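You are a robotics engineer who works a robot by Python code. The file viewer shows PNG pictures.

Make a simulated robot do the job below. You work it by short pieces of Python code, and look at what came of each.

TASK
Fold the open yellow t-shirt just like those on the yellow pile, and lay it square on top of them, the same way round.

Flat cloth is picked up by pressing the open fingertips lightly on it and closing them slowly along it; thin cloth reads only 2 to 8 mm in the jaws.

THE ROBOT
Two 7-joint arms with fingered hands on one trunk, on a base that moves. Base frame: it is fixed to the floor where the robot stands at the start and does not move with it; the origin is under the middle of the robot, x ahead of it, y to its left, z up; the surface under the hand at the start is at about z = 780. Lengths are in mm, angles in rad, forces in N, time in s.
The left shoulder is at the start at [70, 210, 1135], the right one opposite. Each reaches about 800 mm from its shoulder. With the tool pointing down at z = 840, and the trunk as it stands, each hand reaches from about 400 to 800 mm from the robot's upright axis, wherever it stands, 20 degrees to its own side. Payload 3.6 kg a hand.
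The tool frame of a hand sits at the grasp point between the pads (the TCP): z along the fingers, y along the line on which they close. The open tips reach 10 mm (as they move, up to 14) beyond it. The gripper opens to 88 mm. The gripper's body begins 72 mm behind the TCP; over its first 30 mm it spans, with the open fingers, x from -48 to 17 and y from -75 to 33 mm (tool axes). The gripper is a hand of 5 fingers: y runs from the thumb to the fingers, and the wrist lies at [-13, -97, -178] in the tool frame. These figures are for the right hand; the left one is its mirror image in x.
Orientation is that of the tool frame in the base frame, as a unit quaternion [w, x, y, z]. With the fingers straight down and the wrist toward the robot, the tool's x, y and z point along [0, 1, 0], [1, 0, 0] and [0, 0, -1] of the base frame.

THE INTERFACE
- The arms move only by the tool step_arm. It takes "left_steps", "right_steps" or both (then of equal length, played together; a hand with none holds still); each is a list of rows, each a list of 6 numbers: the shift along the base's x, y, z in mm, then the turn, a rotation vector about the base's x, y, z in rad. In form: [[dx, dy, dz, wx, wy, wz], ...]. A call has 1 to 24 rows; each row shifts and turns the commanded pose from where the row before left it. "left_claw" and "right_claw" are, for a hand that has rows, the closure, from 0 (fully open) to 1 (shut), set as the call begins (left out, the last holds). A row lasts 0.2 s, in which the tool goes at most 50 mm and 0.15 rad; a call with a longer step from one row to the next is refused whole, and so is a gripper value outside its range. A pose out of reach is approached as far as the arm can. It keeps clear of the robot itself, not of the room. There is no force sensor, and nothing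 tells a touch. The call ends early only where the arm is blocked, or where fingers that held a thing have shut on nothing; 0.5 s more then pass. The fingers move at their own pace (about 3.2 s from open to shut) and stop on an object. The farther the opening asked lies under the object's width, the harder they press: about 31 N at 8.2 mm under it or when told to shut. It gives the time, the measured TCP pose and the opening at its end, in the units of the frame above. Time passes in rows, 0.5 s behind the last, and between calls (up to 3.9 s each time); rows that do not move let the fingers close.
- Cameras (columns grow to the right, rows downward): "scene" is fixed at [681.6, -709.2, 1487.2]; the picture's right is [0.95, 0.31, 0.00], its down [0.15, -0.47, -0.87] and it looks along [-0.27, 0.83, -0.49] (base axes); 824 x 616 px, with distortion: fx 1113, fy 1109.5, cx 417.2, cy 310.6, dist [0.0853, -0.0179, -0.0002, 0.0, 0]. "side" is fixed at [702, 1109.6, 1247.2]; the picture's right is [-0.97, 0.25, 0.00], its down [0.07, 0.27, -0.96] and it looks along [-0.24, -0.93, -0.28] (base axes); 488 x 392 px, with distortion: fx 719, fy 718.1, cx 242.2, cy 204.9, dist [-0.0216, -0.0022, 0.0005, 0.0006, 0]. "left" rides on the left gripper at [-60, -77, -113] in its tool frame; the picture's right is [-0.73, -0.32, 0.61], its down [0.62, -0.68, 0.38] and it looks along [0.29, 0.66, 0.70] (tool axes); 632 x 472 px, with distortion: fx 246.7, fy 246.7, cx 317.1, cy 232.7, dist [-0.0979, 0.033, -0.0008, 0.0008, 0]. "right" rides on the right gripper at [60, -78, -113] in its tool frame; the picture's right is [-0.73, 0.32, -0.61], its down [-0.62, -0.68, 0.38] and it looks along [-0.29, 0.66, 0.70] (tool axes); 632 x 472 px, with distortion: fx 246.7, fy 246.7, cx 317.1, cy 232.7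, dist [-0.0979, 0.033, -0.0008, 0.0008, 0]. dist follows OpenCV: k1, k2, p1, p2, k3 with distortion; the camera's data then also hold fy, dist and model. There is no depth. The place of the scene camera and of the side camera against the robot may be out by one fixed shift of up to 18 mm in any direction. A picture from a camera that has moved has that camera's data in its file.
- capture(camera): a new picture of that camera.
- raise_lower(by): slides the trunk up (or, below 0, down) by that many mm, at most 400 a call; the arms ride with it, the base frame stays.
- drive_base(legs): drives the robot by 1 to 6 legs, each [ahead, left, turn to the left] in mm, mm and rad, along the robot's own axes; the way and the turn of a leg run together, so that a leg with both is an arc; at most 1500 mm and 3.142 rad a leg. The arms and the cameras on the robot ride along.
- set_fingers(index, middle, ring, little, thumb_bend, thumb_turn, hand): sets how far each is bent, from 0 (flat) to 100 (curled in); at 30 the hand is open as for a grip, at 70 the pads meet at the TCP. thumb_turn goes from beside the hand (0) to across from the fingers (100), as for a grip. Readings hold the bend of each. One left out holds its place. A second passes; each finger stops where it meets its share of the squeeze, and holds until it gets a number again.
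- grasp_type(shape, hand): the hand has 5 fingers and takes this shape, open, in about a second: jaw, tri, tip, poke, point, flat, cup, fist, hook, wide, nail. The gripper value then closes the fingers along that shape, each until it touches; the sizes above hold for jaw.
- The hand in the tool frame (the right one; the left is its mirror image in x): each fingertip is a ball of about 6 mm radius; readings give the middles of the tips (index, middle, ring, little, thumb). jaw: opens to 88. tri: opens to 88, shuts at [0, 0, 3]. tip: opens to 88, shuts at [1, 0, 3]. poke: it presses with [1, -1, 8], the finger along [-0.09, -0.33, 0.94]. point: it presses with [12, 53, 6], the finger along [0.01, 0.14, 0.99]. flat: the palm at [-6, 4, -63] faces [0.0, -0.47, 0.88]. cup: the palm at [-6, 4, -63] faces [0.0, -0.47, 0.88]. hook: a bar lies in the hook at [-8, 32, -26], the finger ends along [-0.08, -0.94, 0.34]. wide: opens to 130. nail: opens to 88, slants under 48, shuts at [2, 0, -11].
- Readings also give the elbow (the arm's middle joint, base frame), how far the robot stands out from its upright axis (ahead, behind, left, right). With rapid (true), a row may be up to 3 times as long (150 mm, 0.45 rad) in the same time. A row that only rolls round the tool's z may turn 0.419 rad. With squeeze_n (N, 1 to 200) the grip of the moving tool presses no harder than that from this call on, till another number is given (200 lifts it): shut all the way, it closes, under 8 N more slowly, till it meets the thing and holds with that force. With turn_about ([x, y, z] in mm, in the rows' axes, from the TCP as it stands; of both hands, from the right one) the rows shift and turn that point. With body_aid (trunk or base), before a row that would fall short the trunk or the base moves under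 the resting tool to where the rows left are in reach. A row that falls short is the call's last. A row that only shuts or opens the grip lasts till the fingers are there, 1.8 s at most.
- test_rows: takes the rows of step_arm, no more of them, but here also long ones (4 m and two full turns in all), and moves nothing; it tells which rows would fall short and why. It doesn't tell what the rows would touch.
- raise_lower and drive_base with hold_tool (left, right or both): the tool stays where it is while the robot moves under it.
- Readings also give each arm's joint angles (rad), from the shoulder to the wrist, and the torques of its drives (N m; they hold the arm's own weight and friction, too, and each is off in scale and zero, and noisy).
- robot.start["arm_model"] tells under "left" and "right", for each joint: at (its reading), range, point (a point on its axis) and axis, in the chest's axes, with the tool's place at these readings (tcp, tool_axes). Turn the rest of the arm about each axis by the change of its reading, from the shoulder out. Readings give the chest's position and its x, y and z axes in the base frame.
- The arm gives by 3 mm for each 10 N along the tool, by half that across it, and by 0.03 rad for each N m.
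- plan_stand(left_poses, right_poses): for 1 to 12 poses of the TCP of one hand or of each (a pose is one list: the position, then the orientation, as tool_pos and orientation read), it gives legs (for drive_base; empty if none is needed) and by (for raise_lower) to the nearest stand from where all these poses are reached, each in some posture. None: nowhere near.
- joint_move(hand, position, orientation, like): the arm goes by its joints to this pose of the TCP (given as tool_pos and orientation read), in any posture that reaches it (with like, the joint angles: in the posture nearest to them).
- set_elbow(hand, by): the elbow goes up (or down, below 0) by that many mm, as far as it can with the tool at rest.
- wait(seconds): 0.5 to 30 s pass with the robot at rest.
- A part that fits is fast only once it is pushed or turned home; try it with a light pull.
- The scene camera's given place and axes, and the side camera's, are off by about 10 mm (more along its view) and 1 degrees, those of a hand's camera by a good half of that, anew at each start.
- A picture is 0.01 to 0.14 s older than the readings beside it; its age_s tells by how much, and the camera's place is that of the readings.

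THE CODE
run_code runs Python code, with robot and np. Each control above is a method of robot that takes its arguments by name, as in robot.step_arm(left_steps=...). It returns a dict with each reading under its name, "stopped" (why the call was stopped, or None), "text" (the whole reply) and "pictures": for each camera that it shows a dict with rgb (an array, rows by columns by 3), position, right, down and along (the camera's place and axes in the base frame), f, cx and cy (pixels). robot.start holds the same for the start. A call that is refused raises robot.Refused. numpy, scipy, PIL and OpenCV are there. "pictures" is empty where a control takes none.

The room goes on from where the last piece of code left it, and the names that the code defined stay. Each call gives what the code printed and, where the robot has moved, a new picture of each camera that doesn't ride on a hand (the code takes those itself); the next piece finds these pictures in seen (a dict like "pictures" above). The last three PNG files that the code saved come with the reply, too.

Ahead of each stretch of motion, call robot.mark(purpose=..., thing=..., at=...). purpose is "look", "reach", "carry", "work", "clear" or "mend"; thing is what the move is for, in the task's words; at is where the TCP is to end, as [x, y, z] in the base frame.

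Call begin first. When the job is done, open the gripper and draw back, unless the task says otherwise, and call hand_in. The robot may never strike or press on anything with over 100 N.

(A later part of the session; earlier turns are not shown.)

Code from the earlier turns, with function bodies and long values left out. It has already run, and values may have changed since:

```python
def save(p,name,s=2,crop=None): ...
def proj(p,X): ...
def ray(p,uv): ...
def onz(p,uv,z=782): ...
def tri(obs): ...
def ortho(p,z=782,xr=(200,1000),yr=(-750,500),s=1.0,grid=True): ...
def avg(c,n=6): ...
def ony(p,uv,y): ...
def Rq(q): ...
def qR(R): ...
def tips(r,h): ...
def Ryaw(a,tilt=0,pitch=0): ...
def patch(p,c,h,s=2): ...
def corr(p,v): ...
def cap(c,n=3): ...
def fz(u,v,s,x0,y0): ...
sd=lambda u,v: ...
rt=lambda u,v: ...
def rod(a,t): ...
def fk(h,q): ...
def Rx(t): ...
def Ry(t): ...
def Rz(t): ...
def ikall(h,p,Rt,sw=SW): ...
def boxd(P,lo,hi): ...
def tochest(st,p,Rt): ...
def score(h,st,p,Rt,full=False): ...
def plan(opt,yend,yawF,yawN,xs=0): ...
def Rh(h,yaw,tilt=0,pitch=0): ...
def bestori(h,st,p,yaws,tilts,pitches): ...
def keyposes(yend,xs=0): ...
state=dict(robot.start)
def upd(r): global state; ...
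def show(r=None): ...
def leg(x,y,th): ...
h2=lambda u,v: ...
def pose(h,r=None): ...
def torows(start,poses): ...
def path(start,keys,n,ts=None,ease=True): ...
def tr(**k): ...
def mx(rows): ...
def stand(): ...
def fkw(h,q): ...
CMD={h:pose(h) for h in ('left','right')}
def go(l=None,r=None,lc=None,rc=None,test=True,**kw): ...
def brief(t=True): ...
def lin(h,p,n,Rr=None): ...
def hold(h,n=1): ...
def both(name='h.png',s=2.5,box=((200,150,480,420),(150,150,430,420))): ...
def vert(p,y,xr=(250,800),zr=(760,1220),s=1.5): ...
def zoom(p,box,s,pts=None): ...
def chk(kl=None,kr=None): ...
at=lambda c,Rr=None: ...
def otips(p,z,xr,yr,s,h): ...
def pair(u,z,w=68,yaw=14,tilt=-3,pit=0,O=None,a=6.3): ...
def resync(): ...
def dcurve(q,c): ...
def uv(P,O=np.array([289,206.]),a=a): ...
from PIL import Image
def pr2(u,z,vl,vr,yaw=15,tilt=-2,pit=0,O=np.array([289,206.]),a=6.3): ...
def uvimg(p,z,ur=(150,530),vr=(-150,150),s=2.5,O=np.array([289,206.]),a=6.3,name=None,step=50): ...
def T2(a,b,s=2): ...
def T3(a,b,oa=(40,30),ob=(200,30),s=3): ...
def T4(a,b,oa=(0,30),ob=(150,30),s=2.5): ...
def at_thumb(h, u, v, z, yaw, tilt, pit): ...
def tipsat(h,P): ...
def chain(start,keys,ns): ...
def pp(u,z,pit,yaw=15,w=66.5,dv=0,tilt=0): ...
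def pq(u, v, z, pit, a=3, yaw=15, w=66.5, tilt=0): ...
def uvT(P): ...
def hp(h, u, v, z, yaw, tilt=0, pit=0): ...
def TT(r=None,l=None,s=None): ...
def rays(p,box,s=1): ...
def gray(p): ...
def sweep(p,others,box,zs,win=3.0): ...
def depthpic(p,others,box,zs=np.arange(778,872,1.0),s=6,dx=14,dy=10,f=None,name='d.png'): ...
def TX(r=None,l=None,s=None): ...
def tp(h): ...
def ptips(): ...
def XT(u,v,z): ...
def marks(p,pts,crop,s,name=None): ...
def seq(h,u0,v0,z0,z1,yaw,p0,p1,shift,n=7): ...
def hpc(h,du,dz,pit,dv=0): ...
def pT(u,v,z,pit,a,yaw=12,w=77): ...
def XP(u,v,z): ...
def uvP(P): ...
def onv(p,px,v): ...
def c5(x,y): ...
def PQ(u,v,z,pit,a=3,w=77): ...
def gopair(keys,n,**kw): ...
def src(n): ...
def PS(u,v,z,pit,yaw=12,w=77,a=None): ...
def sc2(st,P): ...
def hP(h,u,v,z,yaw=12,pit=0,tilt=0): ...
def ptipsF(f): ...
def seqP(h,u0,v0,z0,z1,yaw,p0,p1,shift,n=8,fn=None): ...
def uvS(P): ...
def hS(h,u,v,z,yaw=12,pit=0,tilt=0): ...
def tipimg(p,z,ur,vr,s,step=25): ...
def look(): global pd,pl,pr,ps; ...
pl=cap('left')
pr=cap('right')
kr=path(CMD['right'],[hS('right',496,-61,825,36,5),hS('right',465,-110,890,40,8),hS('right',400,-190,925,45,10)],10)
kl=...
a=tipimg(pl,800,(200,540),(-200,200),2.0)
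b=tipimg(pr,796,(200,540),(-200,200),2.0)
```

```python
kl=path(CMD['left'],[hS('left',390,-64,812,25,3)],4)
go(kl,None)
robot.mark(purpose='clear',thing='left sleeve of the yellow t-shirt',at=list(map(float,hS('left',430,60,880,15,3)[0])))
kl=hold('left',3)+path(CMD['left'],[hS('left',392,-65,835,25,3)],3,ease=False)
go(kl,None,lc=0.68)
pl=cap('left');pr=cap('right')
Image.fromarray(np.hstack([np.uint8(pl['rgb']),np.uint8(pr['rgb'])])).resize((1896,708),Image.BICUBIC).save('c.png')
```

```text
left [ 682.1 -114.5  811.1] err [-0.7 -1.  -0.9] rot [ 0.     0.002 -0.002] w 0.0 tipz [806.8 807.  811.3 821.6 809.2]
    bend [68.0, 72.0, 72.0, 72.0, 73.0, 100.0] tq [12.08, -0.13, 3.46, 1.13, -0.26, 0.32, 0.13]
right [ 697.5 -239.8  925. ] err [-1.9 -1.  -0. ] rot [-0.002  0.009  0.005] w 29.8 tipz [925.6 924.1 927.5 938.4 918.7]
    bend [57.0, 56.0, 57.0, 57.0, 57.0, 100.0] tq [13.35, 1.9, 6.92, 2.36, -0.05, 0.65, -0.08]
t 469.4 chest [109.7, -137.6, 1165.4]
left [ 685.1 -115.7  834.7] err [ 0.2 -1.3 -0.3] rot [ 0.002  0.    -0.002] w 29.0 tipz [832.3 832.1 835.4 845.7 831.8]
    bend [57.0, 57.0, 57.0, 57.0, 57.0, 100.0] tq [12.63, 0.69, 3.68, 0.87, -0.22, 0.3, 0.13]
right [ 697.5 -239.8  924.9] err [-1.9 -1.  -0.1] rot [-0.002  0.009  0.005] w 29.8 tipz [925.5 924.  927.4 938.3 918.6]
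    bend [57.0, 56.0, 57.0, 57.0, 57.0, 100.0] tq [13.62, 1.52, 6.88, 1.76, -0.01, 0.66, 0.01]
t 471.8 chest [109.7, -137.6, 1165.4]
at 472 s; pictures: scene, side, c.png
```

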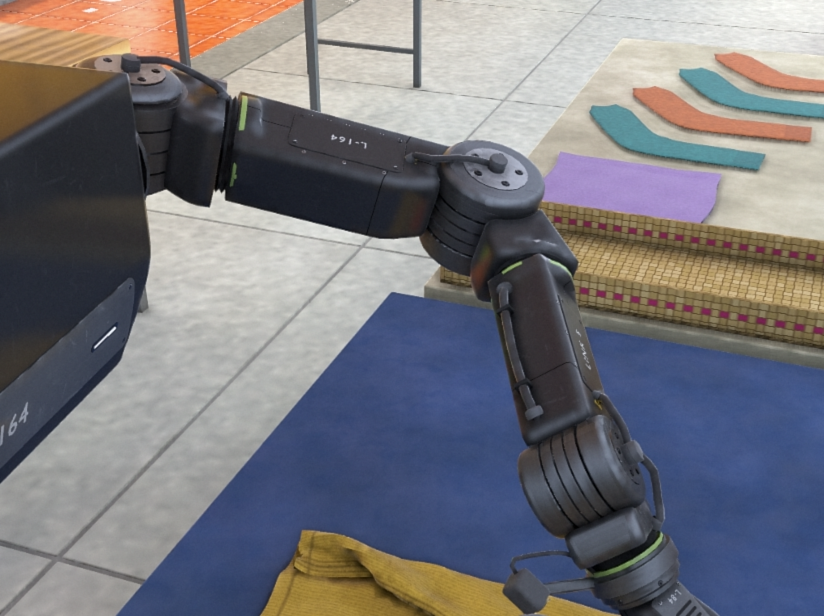

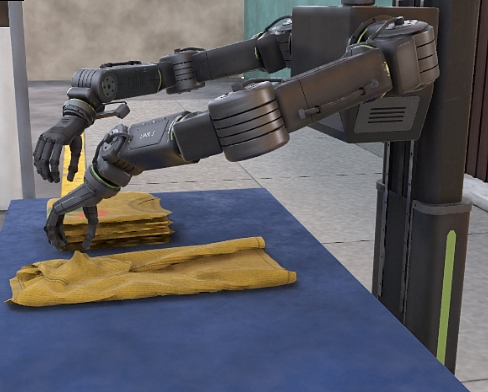

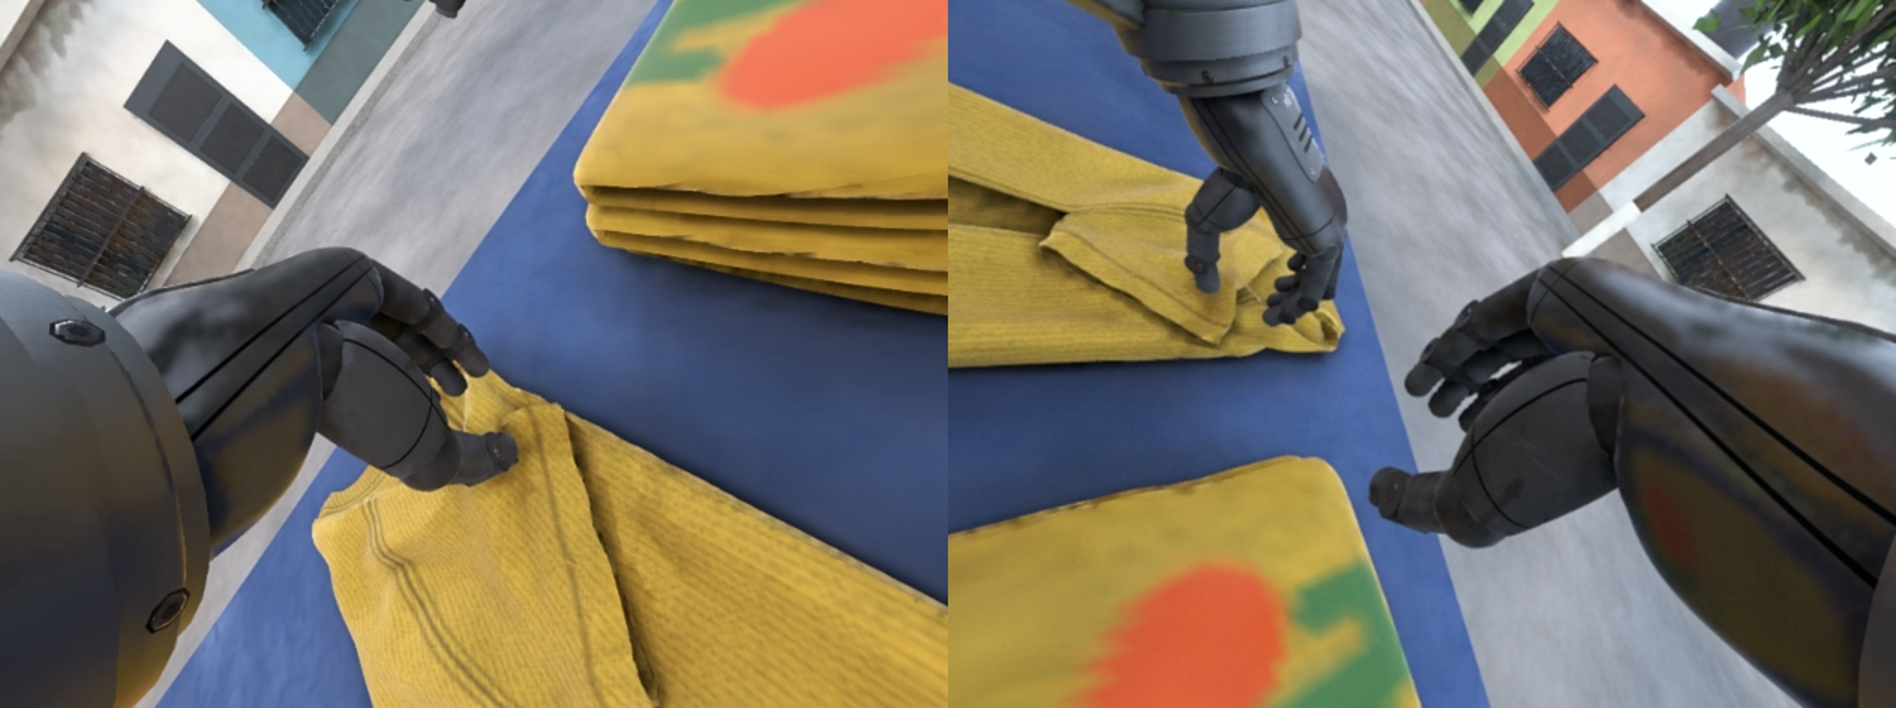

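```python
robot.mark(purpose='reach',thing='shoulders of the yellow t-shirt',at=list(map(float,hS('left',452,54,800,32,0)[0])))
kl=path(CMD['left'],[hS('left',405,-20,872,28,3),hS('left',445,70,875,32,2)],9)
kr=hold('right',2)+path(CMD['right'],[hS('right',430,-85,880,32,2)],7)
print(chk(kl,kr))
go(kl,kr)
look()
a=tipimg(pl,794,(300,540),(-140,140),3.0); b=tipimg(pr,794,(300,540),(-140,140),3.0)
Image.fromarray(np.hstack([a,b])).save('a.png')
```

```text
every row is in reach
left [730.7  22.4 874.6] err [-0.  -0.8 -0.4] rot [-0.004 -0.001  0.001] w 29.0 tipz [872.  871.7 875.  885.1 871.9]
    bend [57.0, 57.0, 57.0, 57.0, 57.0, 100.0] tq [13.08, 0.3, 3.76, 0.66, -0.12, 0.58, 0.14]
right [ 722.  -131.9  880.7] err [-1.9  0.5  0.7] rot [0.002 0.006 0.009] w 29.8 tipz [878.4 876.8 880.4 891.1 877.2]
    bend [57.0, 56.0, 57.0, 57.0, 57.0, 100.0] tq [15.89, 0.18, 6.44, 1.97, -0.18, 0.5, -0.07]
t 474.7 chest [110.0, -136.4, 1166.8]
at 475 s; pictures: scene, side, b.png, c.png, a.png
```

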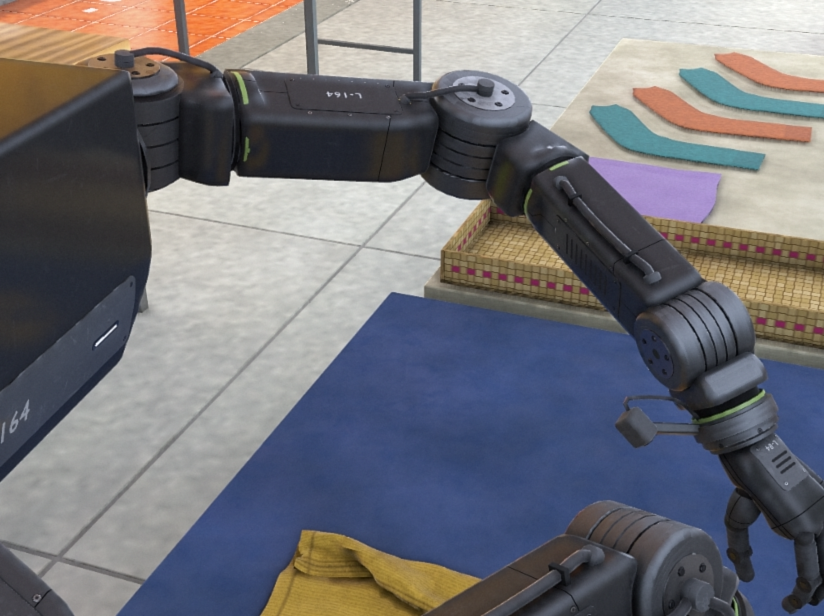

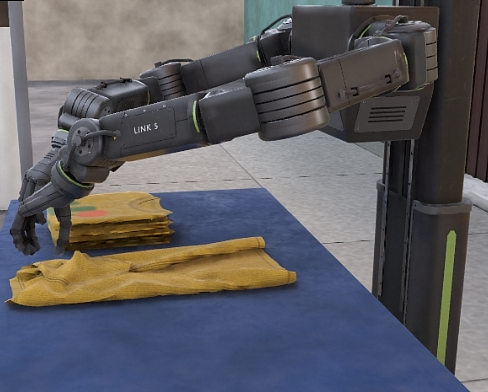

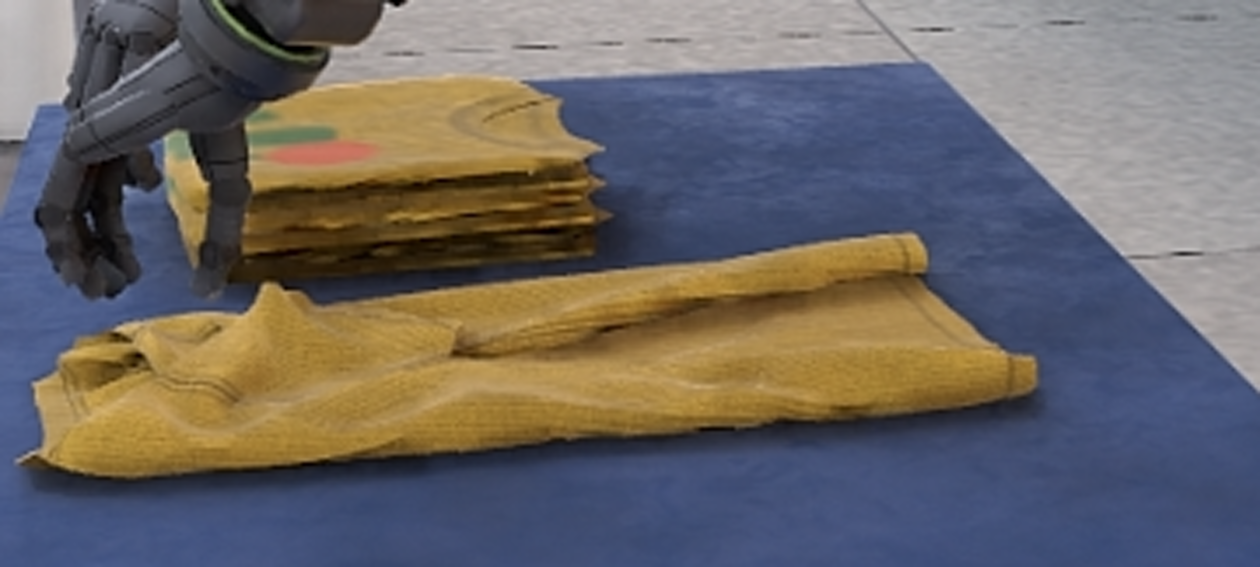

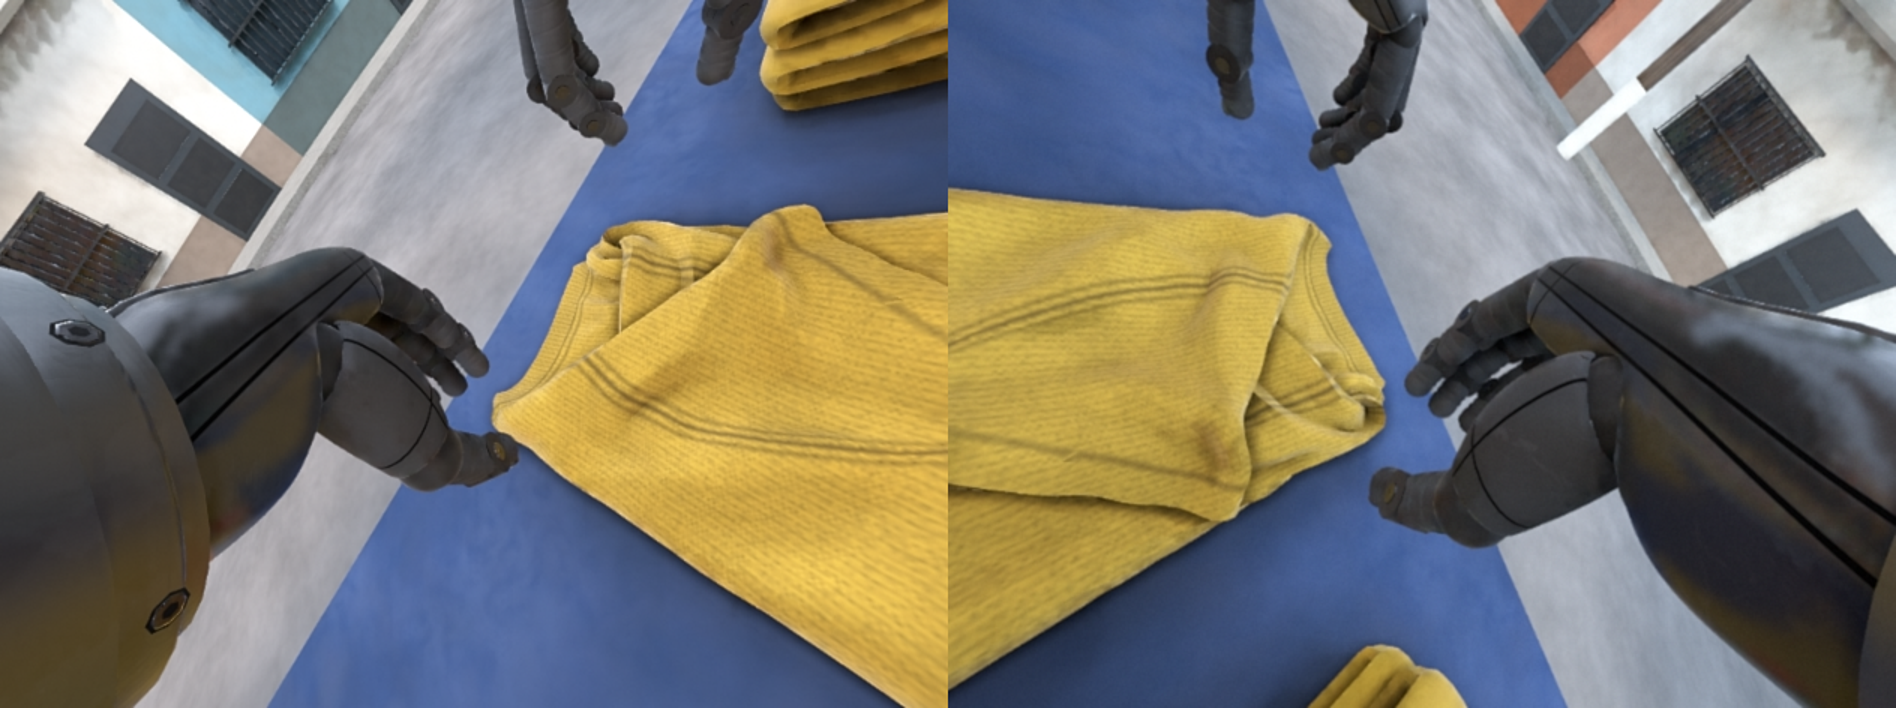

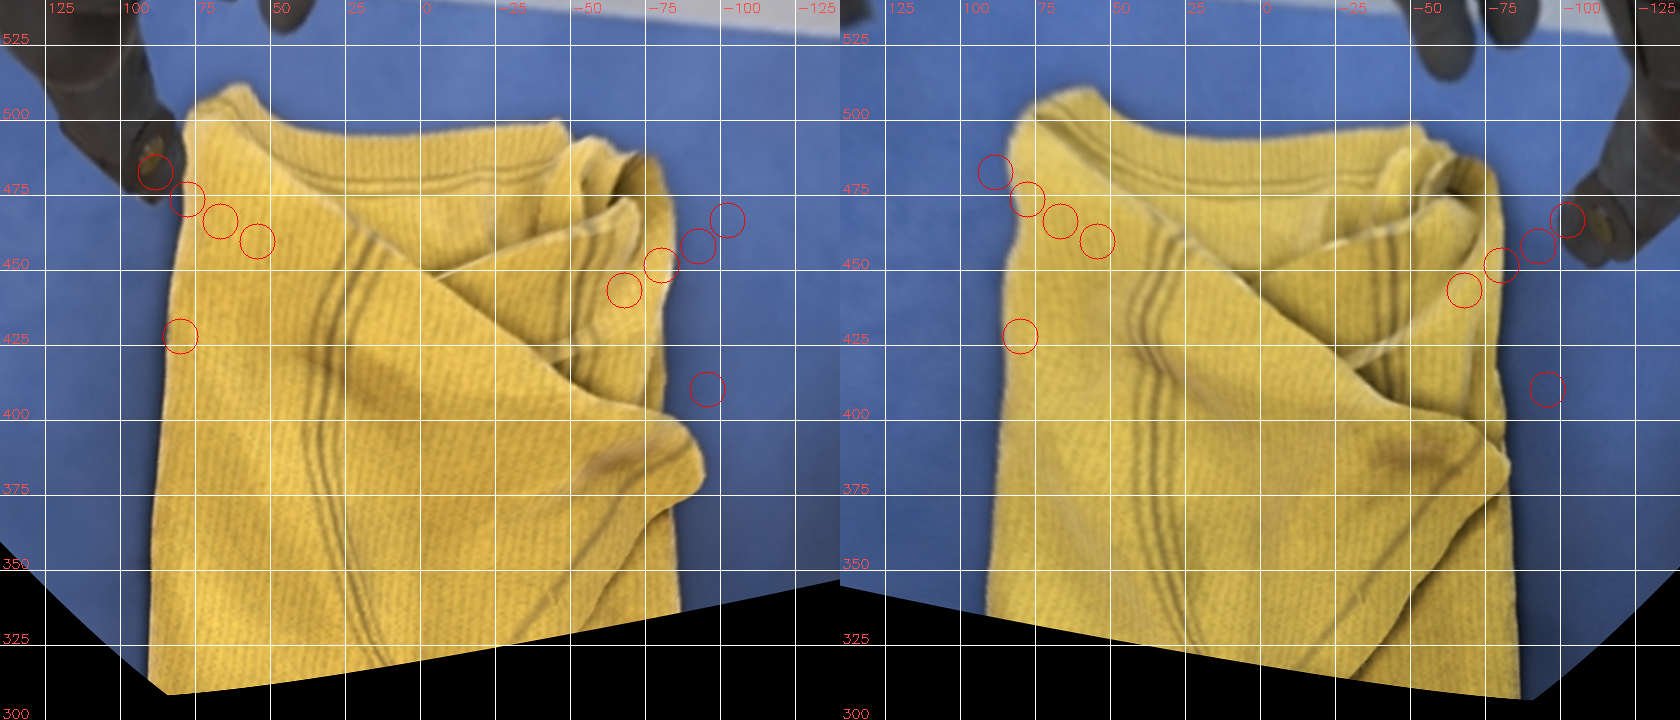

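```python
robot.mark(purpose='work',thing='shoulder folds of the yellow t-shirt',at=list(map(float,hS('left',449,76,793,28,1)[0])))
kl=path(CMD['left'],[hS('left',446,48,835,28,1),hS('left',446,46,793,28,1)],8)
kr=path(CMD['right'],[hS('right',439,-52,835,28,1),hS('right',439,-49,793.5,28,1)],8)
print(chk(kl,kr))
go(kl,kr)
for h in ('left','right'): print([ (np.round(uvS(t)).tolist(),round(float(t[2]),1)) for t in tips(state,h)])
kl=path(CMD['left'],[hS('left',449,74,792.5,26,1)],6,ease=False)
kr=path(CMD['right'],[hS('right',452,-63,793,26,1)],6,ease=False)
go(kl,kr)
pl=cap('left');pr=cap('right')
Image.fromarray(np.hstack([np.uint8(pl['rgb']),np.uint8(pr['rgb'])])).resize((1896,708),Image.BICUBIC).save('c.png')
a=tipimg(pl,792,(340,540),(-140,140),3.0); b=tipimg(pr,792,(340,540),(-140,140),3.0)
Image.fromarray(np.hstack([a,b])).save('a.png')
```

```text
every row is in reach
left [732.6  -1.9 793.7] err [-0.4 -1.2  0.7] rot [ 0.002  0.003 -0.003] w 29.2 tipz [790.6 790.4 793.7 803.8 791.5]
    bend [57.0, 57.0, 57.0, 57.0, 56.0, 100.0] tq [11.3, 0.18, 2.59, 0.03, -0.09, 0.52, 0.06]
right [728.9 -95.7 795.3] err [-2.1  0.3  1.8] rot [-0.001  0.008  0.009] w 30.2 tipz [792.5 792.7 794.6 805.3 792.3]
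    bend [56.0, 57.0, 57.0, 57.0, 56.0, 100.0] tq [13.16, -1.83, 4.06, 2.59, 0.22, 0.21, -0.13]
t 476.8 chest [108.9, -136.5, 1166.8]
[([461.0, 31.0], 790.6), ([467.0, 44.0], 790.4), ([473.0, 55.0], 793.7), ([482.0, 66.0], 803.8), ([428.0, 54.0], 791.5)]
[([453.0, -33.0], 792.5), ([459.0, -47.0], 792.7), ([466.0, -59.0], 794.6), ([474.0, -69.0], 805.3), ([418.0, -61.0], 792.3)]
left [734.5  23.5 793.6] err [-0.  -3.9  1.1] rot [-0.004  0.004 -0.005] w 25.5 tipz [790.5 790.3 793.5 803.5 790.6]
    bend [56.0, 57.0, 57.0, 57.0, 59.0, 100.0] tq [10.97, 2.4, 1.78, -0.36, -0.27, -0.44, -0.01]
right [ 742.2 -108.8  793.9] err [-2.5  0.5  0.9] rot [0.008 0.012 0.01 ] w 30.8 tipz [790.4 789.6 793.  803.6 791.2]
    bend [56.0, 56.0, 56.0, 57.0, 57.0, 100.0] tq [16.17, -0.53, 4.64, 2.21, -0.3, 0.15, 0.04]
t 478.7 chest [109.0, -137.0, 1166.6]
at 479 s; pictures: scene, side, c.png, a.png
```

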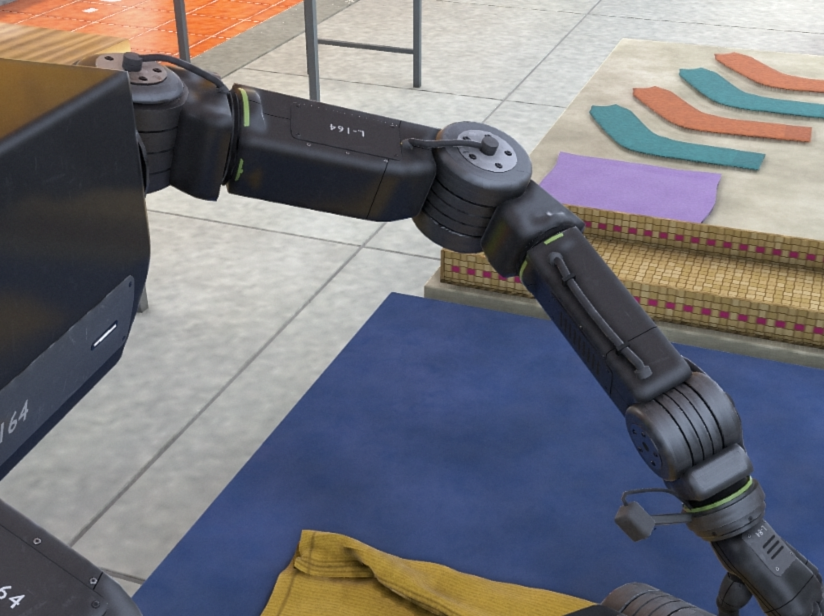

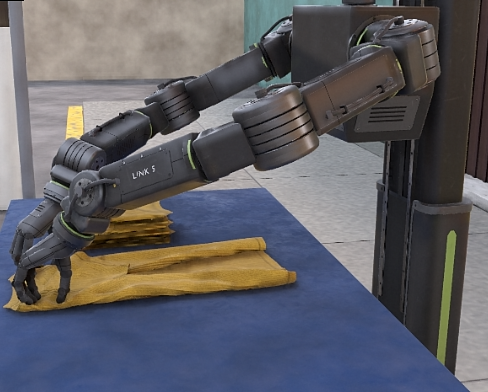

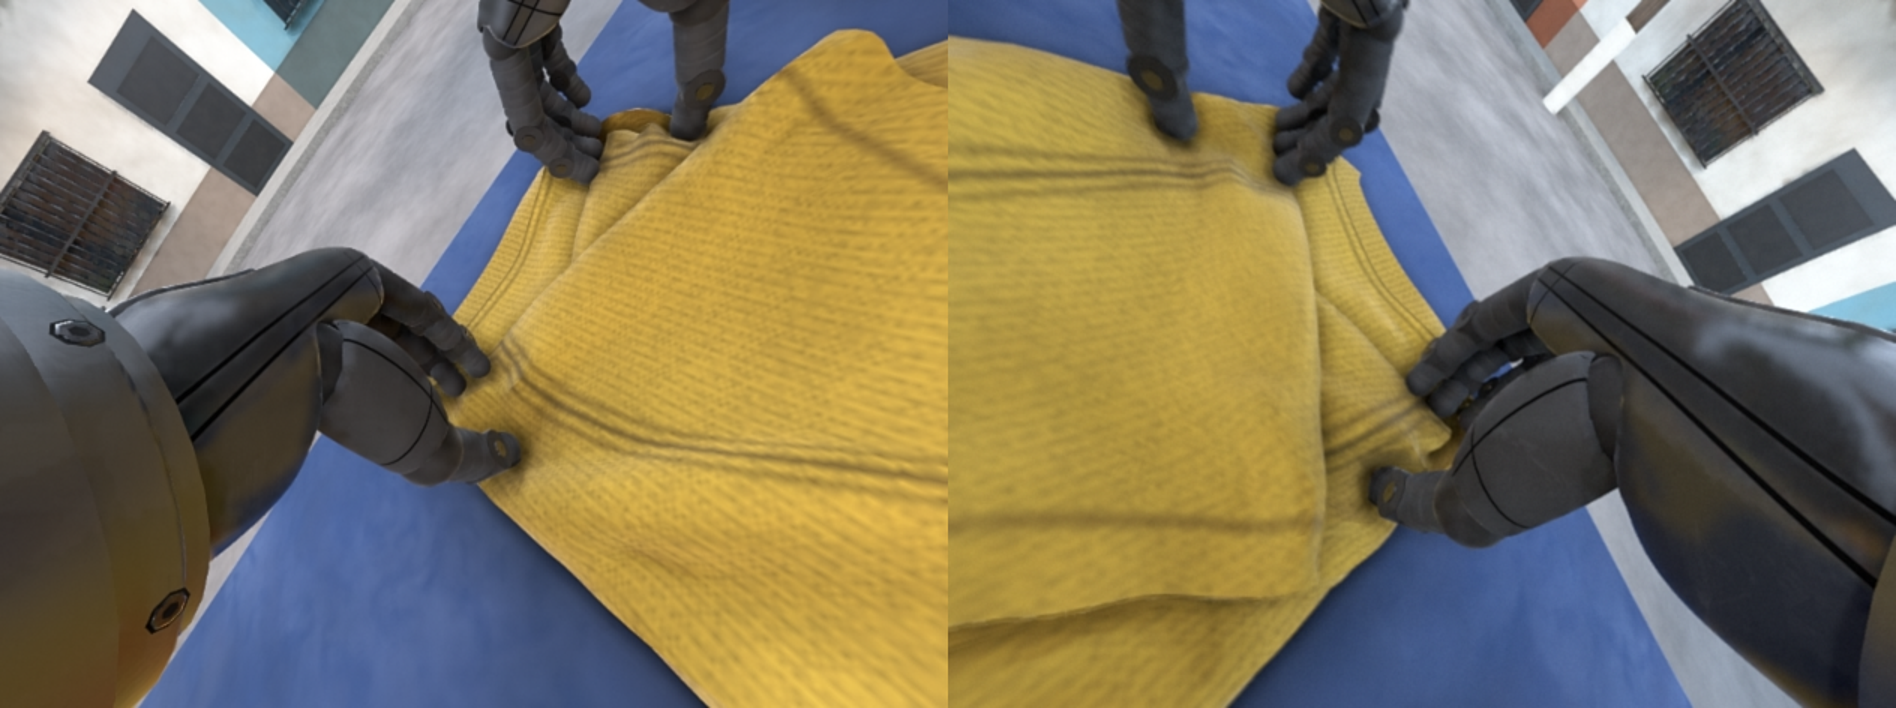

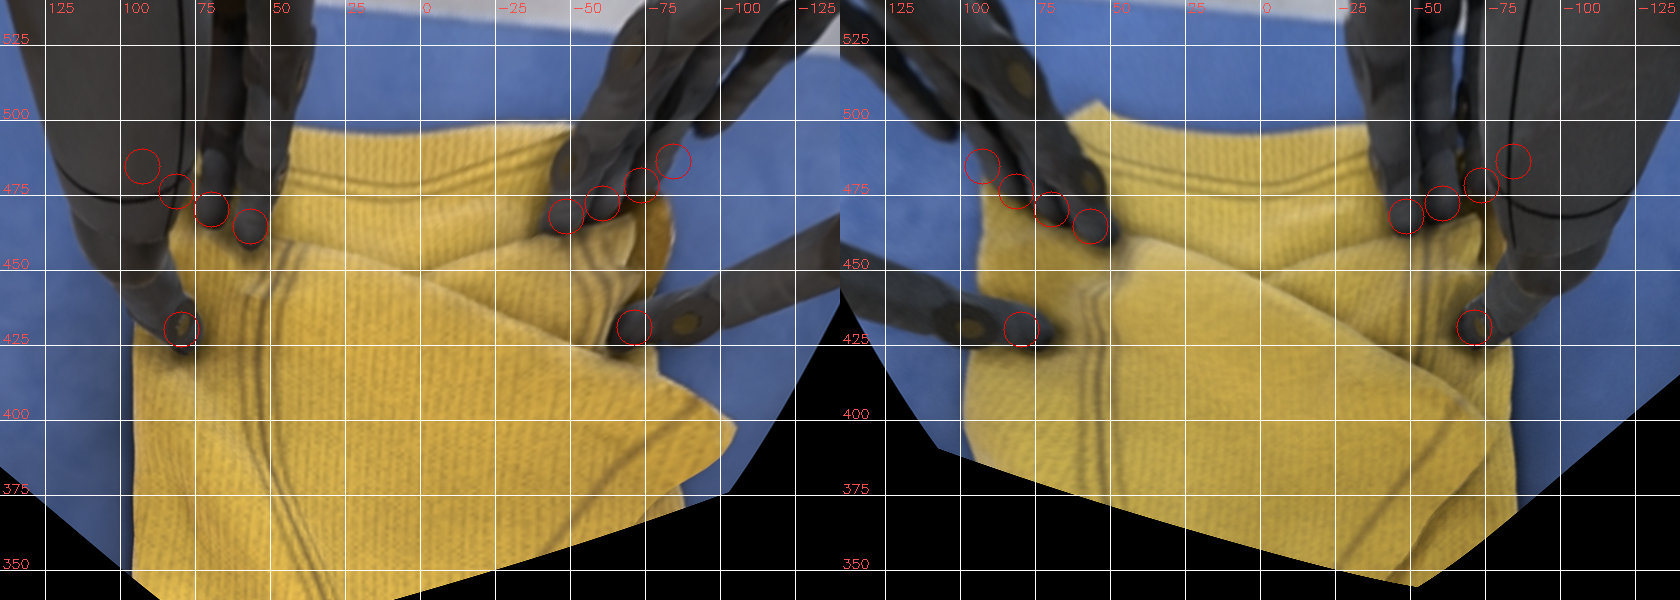

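```python
kr=path(CMD['right'],[hS('right',456,-79,792.3,22,1)],4,ease=False)
go(None,kr)
robot.mark(purpose='clear',thing='yellow t-shirt',at=list(map(float,hS('left',400,110,930,30,8)[0])))
kl=path(CMD['left'],[hS('left',449,73,822,26,1),hS('left',425,100,900,32,6)],7)
kr=path(CMD['right'],[hS('right',456,-80,822,22,1),hS('right',425,-100,900,32,6)],7)
go(kl,kr)
look()
a=tipimg(pl,794,(280,540),(-140,140),3.0); b=tipimg(pr,794,(280,540),(-140,140),3.0)
Image.fromarray(np.hstack([a,b])).save('a.png')
```

```text
left [734.3  25.2 793.6] err [-0.2 -2.2  1.1] rot [-0.002  0.003 -0.004] w 25.8 tipz [790.4 789.8 793.5 803.6 790.6]
    bend [57.0, 57.0, 57.0, 57.0, 58.0, 100.0] tq [10.81, 1.82, 1.94, 0.11, -0.16, 0.01, 0.06]
right [ 747.2 -124.   793.4] err [-2.3  1.   1.1] rot [0.004 0.008 0.007] w 30.5 tipz [791.1 791.2 792.7 803.3 790. ]
    bend [57.0, 57.0, 56.0, 57.0, 56.0, 100.0] tq [14.93, 0.54, 4.63, 1.47, -0.25, 0.13, -0.08]
t 481.0 chest [109.0, -136.3, 1165.8]
left [708.9  51.  899.3] err [-0.3 -1.1 -0.7] rot [-0.004  0.003 -0.002] w 28.8 tipz [897.6 897.6 900.9 911.2 894.4]
    bend [58.0, 58.0, 57.0, 57.0, 57.0, 100.0] tq [11.73, 0.75, 3.92, 0.48, -0.07, 0.7, 0.09]
right [ 717.7 -147.3  899.7] err [-2.   0.3 -0.3] rot [0.001 0.008 0.01 ] w 30.0 tipz [897.8 899.3 900.8 911.6 894.5]
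    bend [56.0, 56.0, 56.0, 57.0, 56.0, 100.0] tq [15.66, 0.33, 6.64, 2.32, -0.23, 0.4, 0.01]
t 483.4 chest [109.8, -136.3, 1165.5]
at 483 s; pictures: scene, side, b.png, c.png, a.png
```

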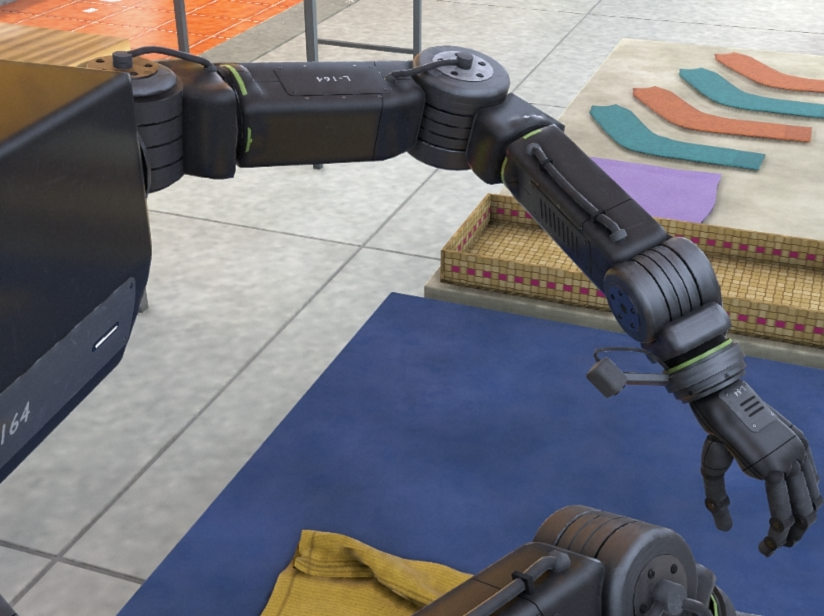

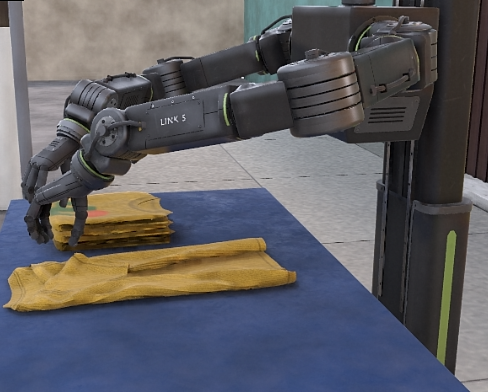

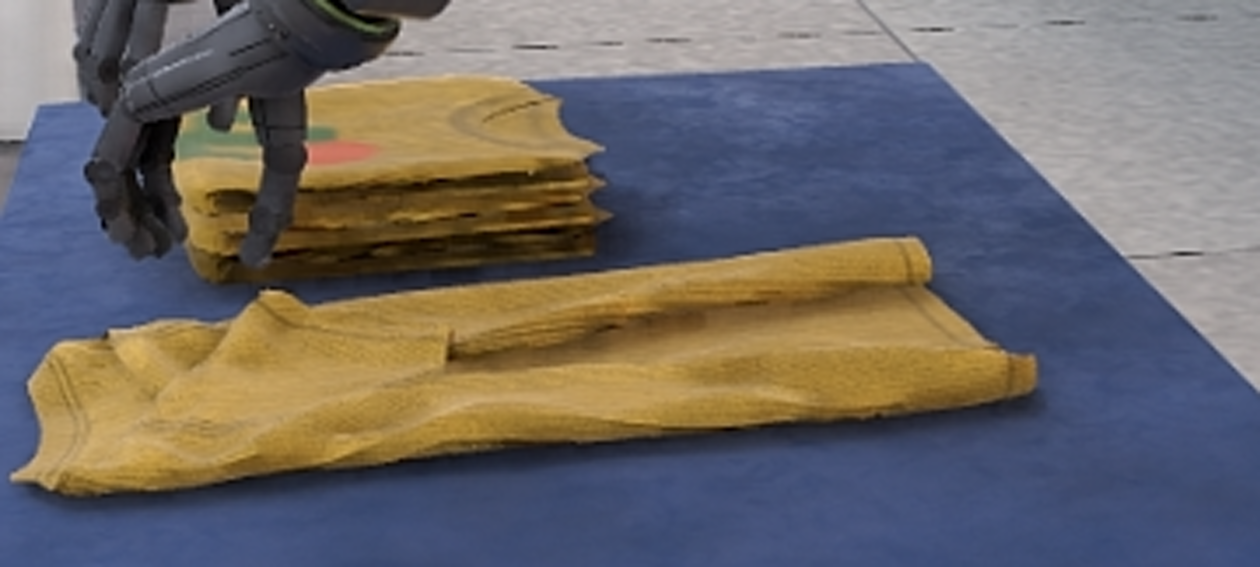

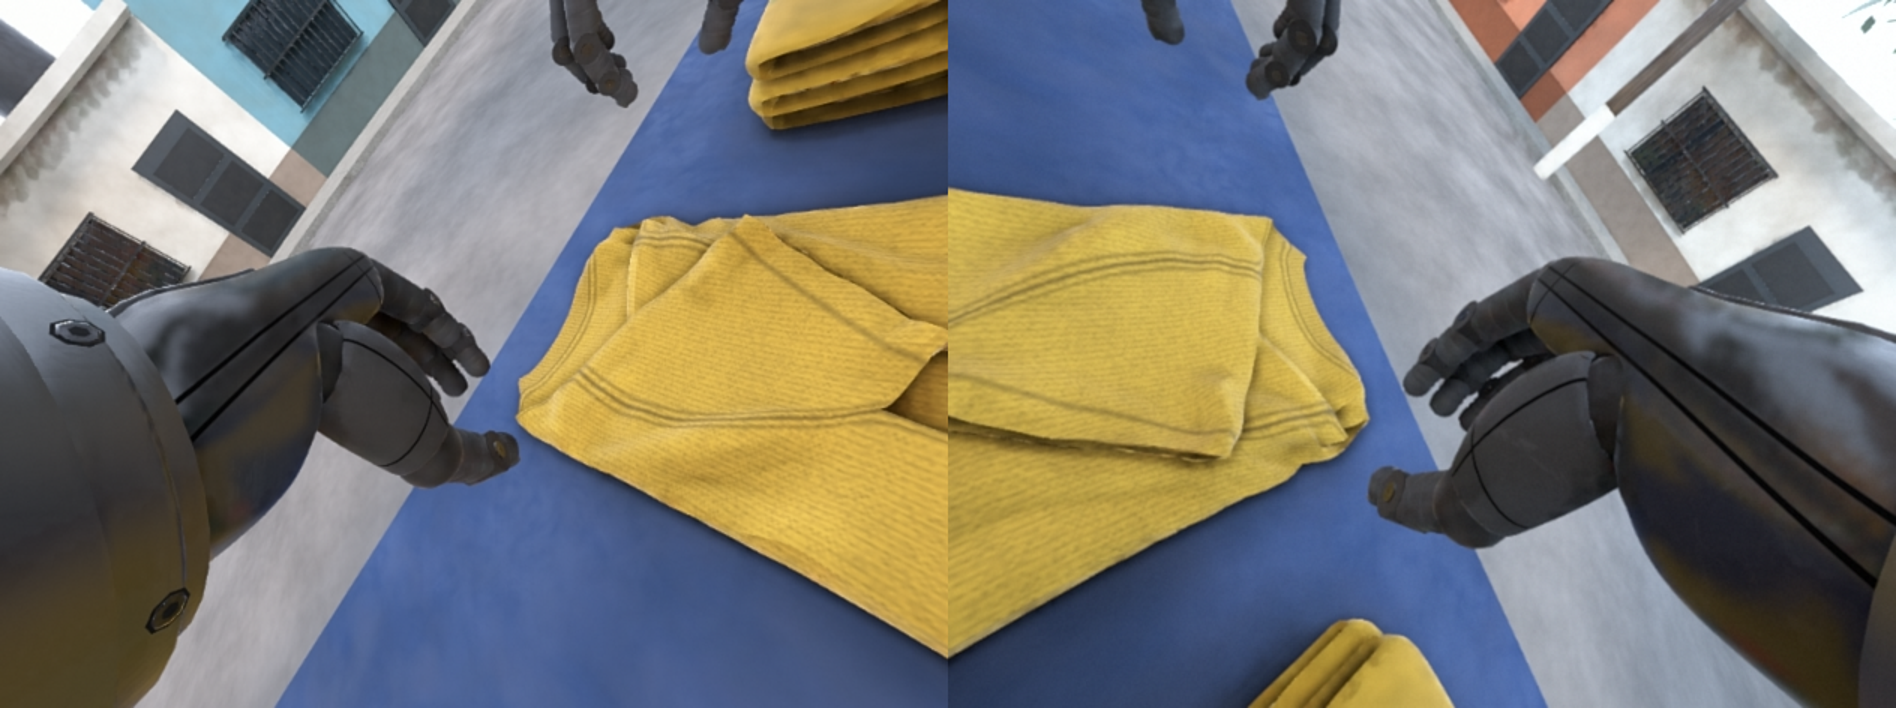

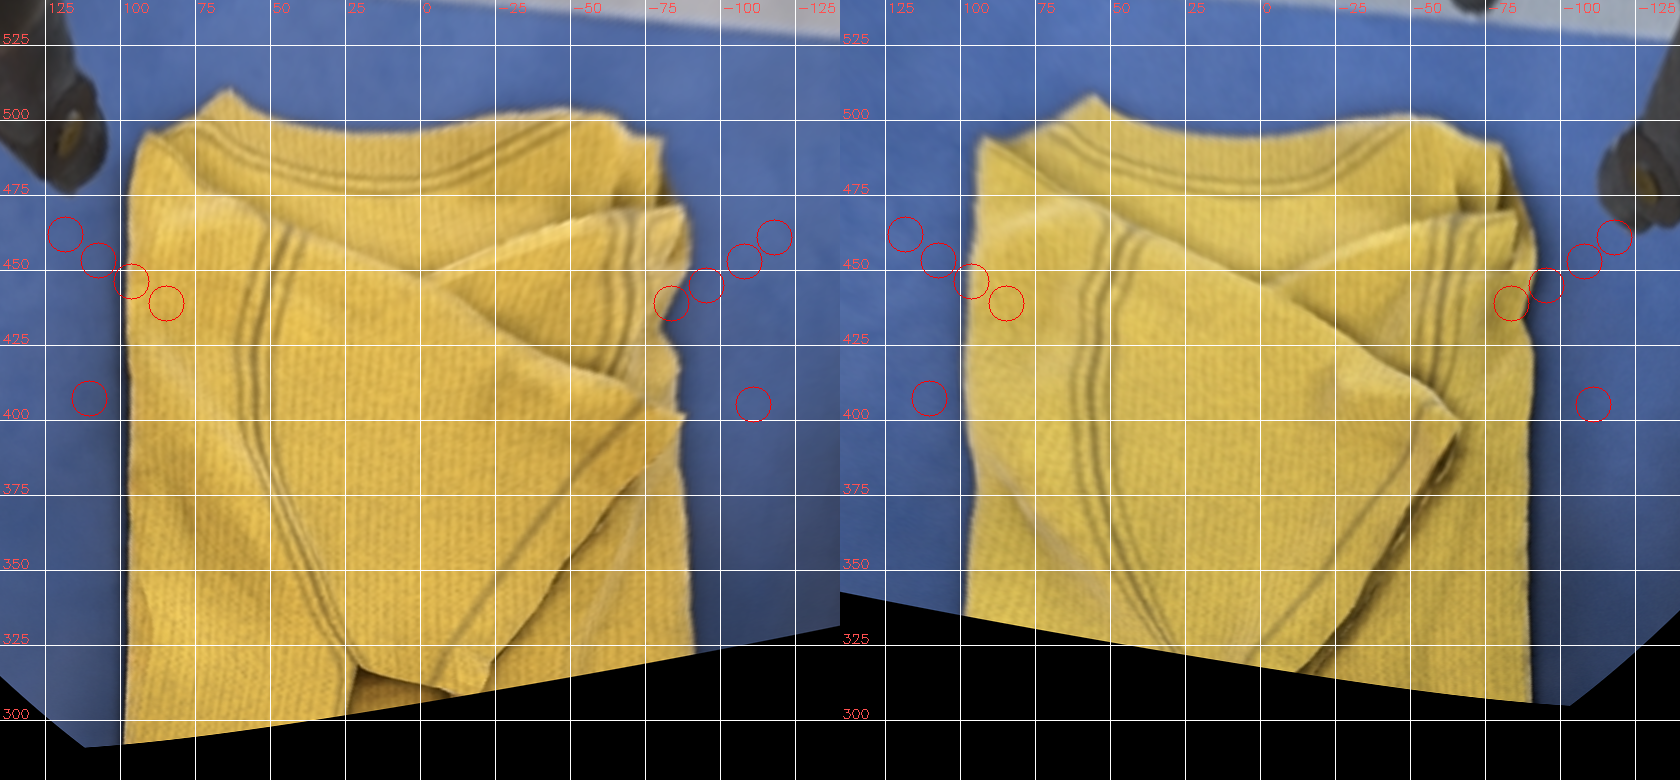

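```python
posesL=[(65,85,791,25,0),(65,25,800,25,0),(50,72,791,12,9),(75,72,880,14,14),(150,72,955,14,18)]
posesR=[(65,-68,791,25,0),(65,-15,800,25,0),(50,-66,791,12,9),(75,-66,880,14,14),(150,-66,955,14,18)]
for x in (-20,-45,-70,-95):
  for lift in (32,70,106,140):
    st=(x,-85+x*0.052,3,lift)
    print(x,lift,[round(float(score('left',st,*hS('left',*k))),2) for k in posesL],[round(float(score('right',st,*hS('right',*k))),2) for k in posesR])
for x in (-45,-70):
  for y in (-140,-110):
    st=(x,y,3,106)
    print(x,y,[round(float(score('left',st,*hS('left',*k))),2) for k in posesL],[round(float(score('right',st,*hS('right',*k))),2) for k in posesR])
```

```text
-20 32 [0.25, 0.29, 0.17, 0.03, 0.13] [0.27, 0.28, 0.15, 0.04, 0.14]
-20 70 [0.35, 0.3, 0.31, 0.11, 0.18] [0.35, 0.3, 0.32, 0.12, 0.19]
-20 106 [0.44, 0.34, 0.42, 0.21, 0.2] [0.4, 0.32, 0.41, 0.22, 0.2]
-20 140 [0.49, 0.38, 0.5, 0.3, 0.24] [0.45, 0.37, 0.49, 0.31, 0.23]
-45 32 [0.32, 0.34, 0.16, 0.1, 0.22] [0.34, 0.33, 0.15, 0.11, 0.23]
-45 70 [0.42, 0.37, 0.33, 0.16, 0.26] [0.41, 0.35, 0.33, 0.16, 0.27]
-45 106 [0.49, 0.4, 0.42, 0.27, 0.28] [0.46, 0.39, 0.41, 0.27, 0.27]
-45 140 [0.54, 0.44, 0.49, 0.37, 0.28] [0.5, 0.42, 0.49, 0.37, 0.27]
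-70 32 [0.4, 0.41, 0.17, 0.18, 0.31] [0.42, 0.39, 0.15, 0.18, 0.32]
-70 70 [0.49, 0.41, 0.32, 0.18, 0.34] [0.48, 0.42, 0.32, 0.18, 0.32]
-70 106 [0.54, 0.46, 0.42, 0.28, 0.34] [0.51, 0.44, 0.41, 0.27, 0.33]
-70 140 [0.6, 0.51, 0.49, 0.39, 0.35] [0.56, 0.49, 0.48, 0.38, 0.34]
-95 32 [0.48, 0.44, 0.23, 0.26, 0.4] [0.5, 0.44, 0.22, 0.24, 0.4]
-95 70 [0.55, 0.48, 0.32, 0.26, 0.41] [0.51, 0.46, 0.31, 0.24, 0.4]
-95 106 [0.6, 0.52, 0.42, 0.28, 0.42] [0.56, 0.5, 0.41, 0.27, 0.4]
-95 140 [0.65, 0.55, 0.51, 0.38, 0.41] [0.62, 0.54, 0.49, 0.38, 0.41]
-45 -140 [0.51, 0.48, 0.44, 0.23, 0.29] [0.4, 0.36, 0.34, 0.22, 0.23]
-45 -110 [0.51, 0.42, 0.46, 0.25, 0.3] [0.43, 0.37, 0.38, 0.25, 0.24]
-70 -140 [0.58, 0.52, 0.49, 0.31, 0.38] [0.46, 0.43, 0.35, 0.23, 0.29]
-70 -110 [0.59, 0.49, 0.45, 0.29, 0.38] [0.49, 0.43, 0.38, 0.25, 0.32]
at 483 s; pictures: none, as the robot has not moved
```

```python
robot.mark(purpose='reach',thing='hem flaps of the yellow t-shirt',at=list(map(float,hS('left',65,85,860,25,3)[0])))
upd(robot.raise_lower(by=82))
lg=leg(-55,-144,2.8); print(lg)
r=robot.drive_base(legs=[lg]); upd(r); print(r['stopped']); resync(); show()
kl=path(CMD['left'],[hS('left',150,100,925,28,6),hS('left',75,98,865,25,3)],10)
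kr=path(CMD['right'],[hS('right',150,-92,925,28,6),hS('right',75,-85,865,25,3)],10)
print(chk(kl,kr))
go(kl,kr,lc=0.62,rc=0.62)
look()
a=tipimg(pl,792,(0,240),(-150,150),2.9); b=tipimg(pr,792,(0,240),(-150,150),2.9)
Image.fromarray(np.hstack([a,b])).save('a.png')
```

```text
[-163.13964000883362, 0.8550217679673501, 0.0038692190558412276]
None
left [542.2, 45.9, 982.8] [0.047, 0.86, 0.507, 0.026] w 28.8 q [1.492, 0.808, -1.763, 1.6, 1.213, -0.606, 0.426] elbow [220.0, 284.0, 1224.0]
right [551.5, -152.6, 983.1] [0.02, 0.456, 0.889, 0.045] w 30.0 q [1.211, 0.532, -1.358, 1.552, 0.913, -0.915, 0.532] elbow [292.0, -467.0, 1155.0]
t 486.9 base [-58.5, -143.0, 0.053] chest [-56.5, -143.8, 1247.4]
every row is in reach
left [361.1  32.1 863.8] err [ 1.3  0.3 -1.2] rot [-0.001 -0.004  0.003] w 32.0 tipz [862.8 861.2 864.9 874.8 859.6]
    bend [55.0, 55.0, 55.0, 54.0, 56.0, 100.0] tq [7.3, 2.51, 2.61, 1.83, -0.23, 0.39, 0.06]
right [ 369.2 -150.5  865.2] err [-0.1  0.5  0.2] rot [0.002 0.002 0.002] w 32.5 tipz [862.5 863.5 865.9 875.5 860.4]
    bend [54.0, 55.0, 54.0, 55.0, 55.0, 100.0] tq [9.81, 0.62, 5.11, 3.5, -0.35, 0.32, 0.03]
t 489.4 chest [-56.0, -143.7, 1246.9]
at 489 s; pictures: scene, side, b.png, c.png, a.png
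```

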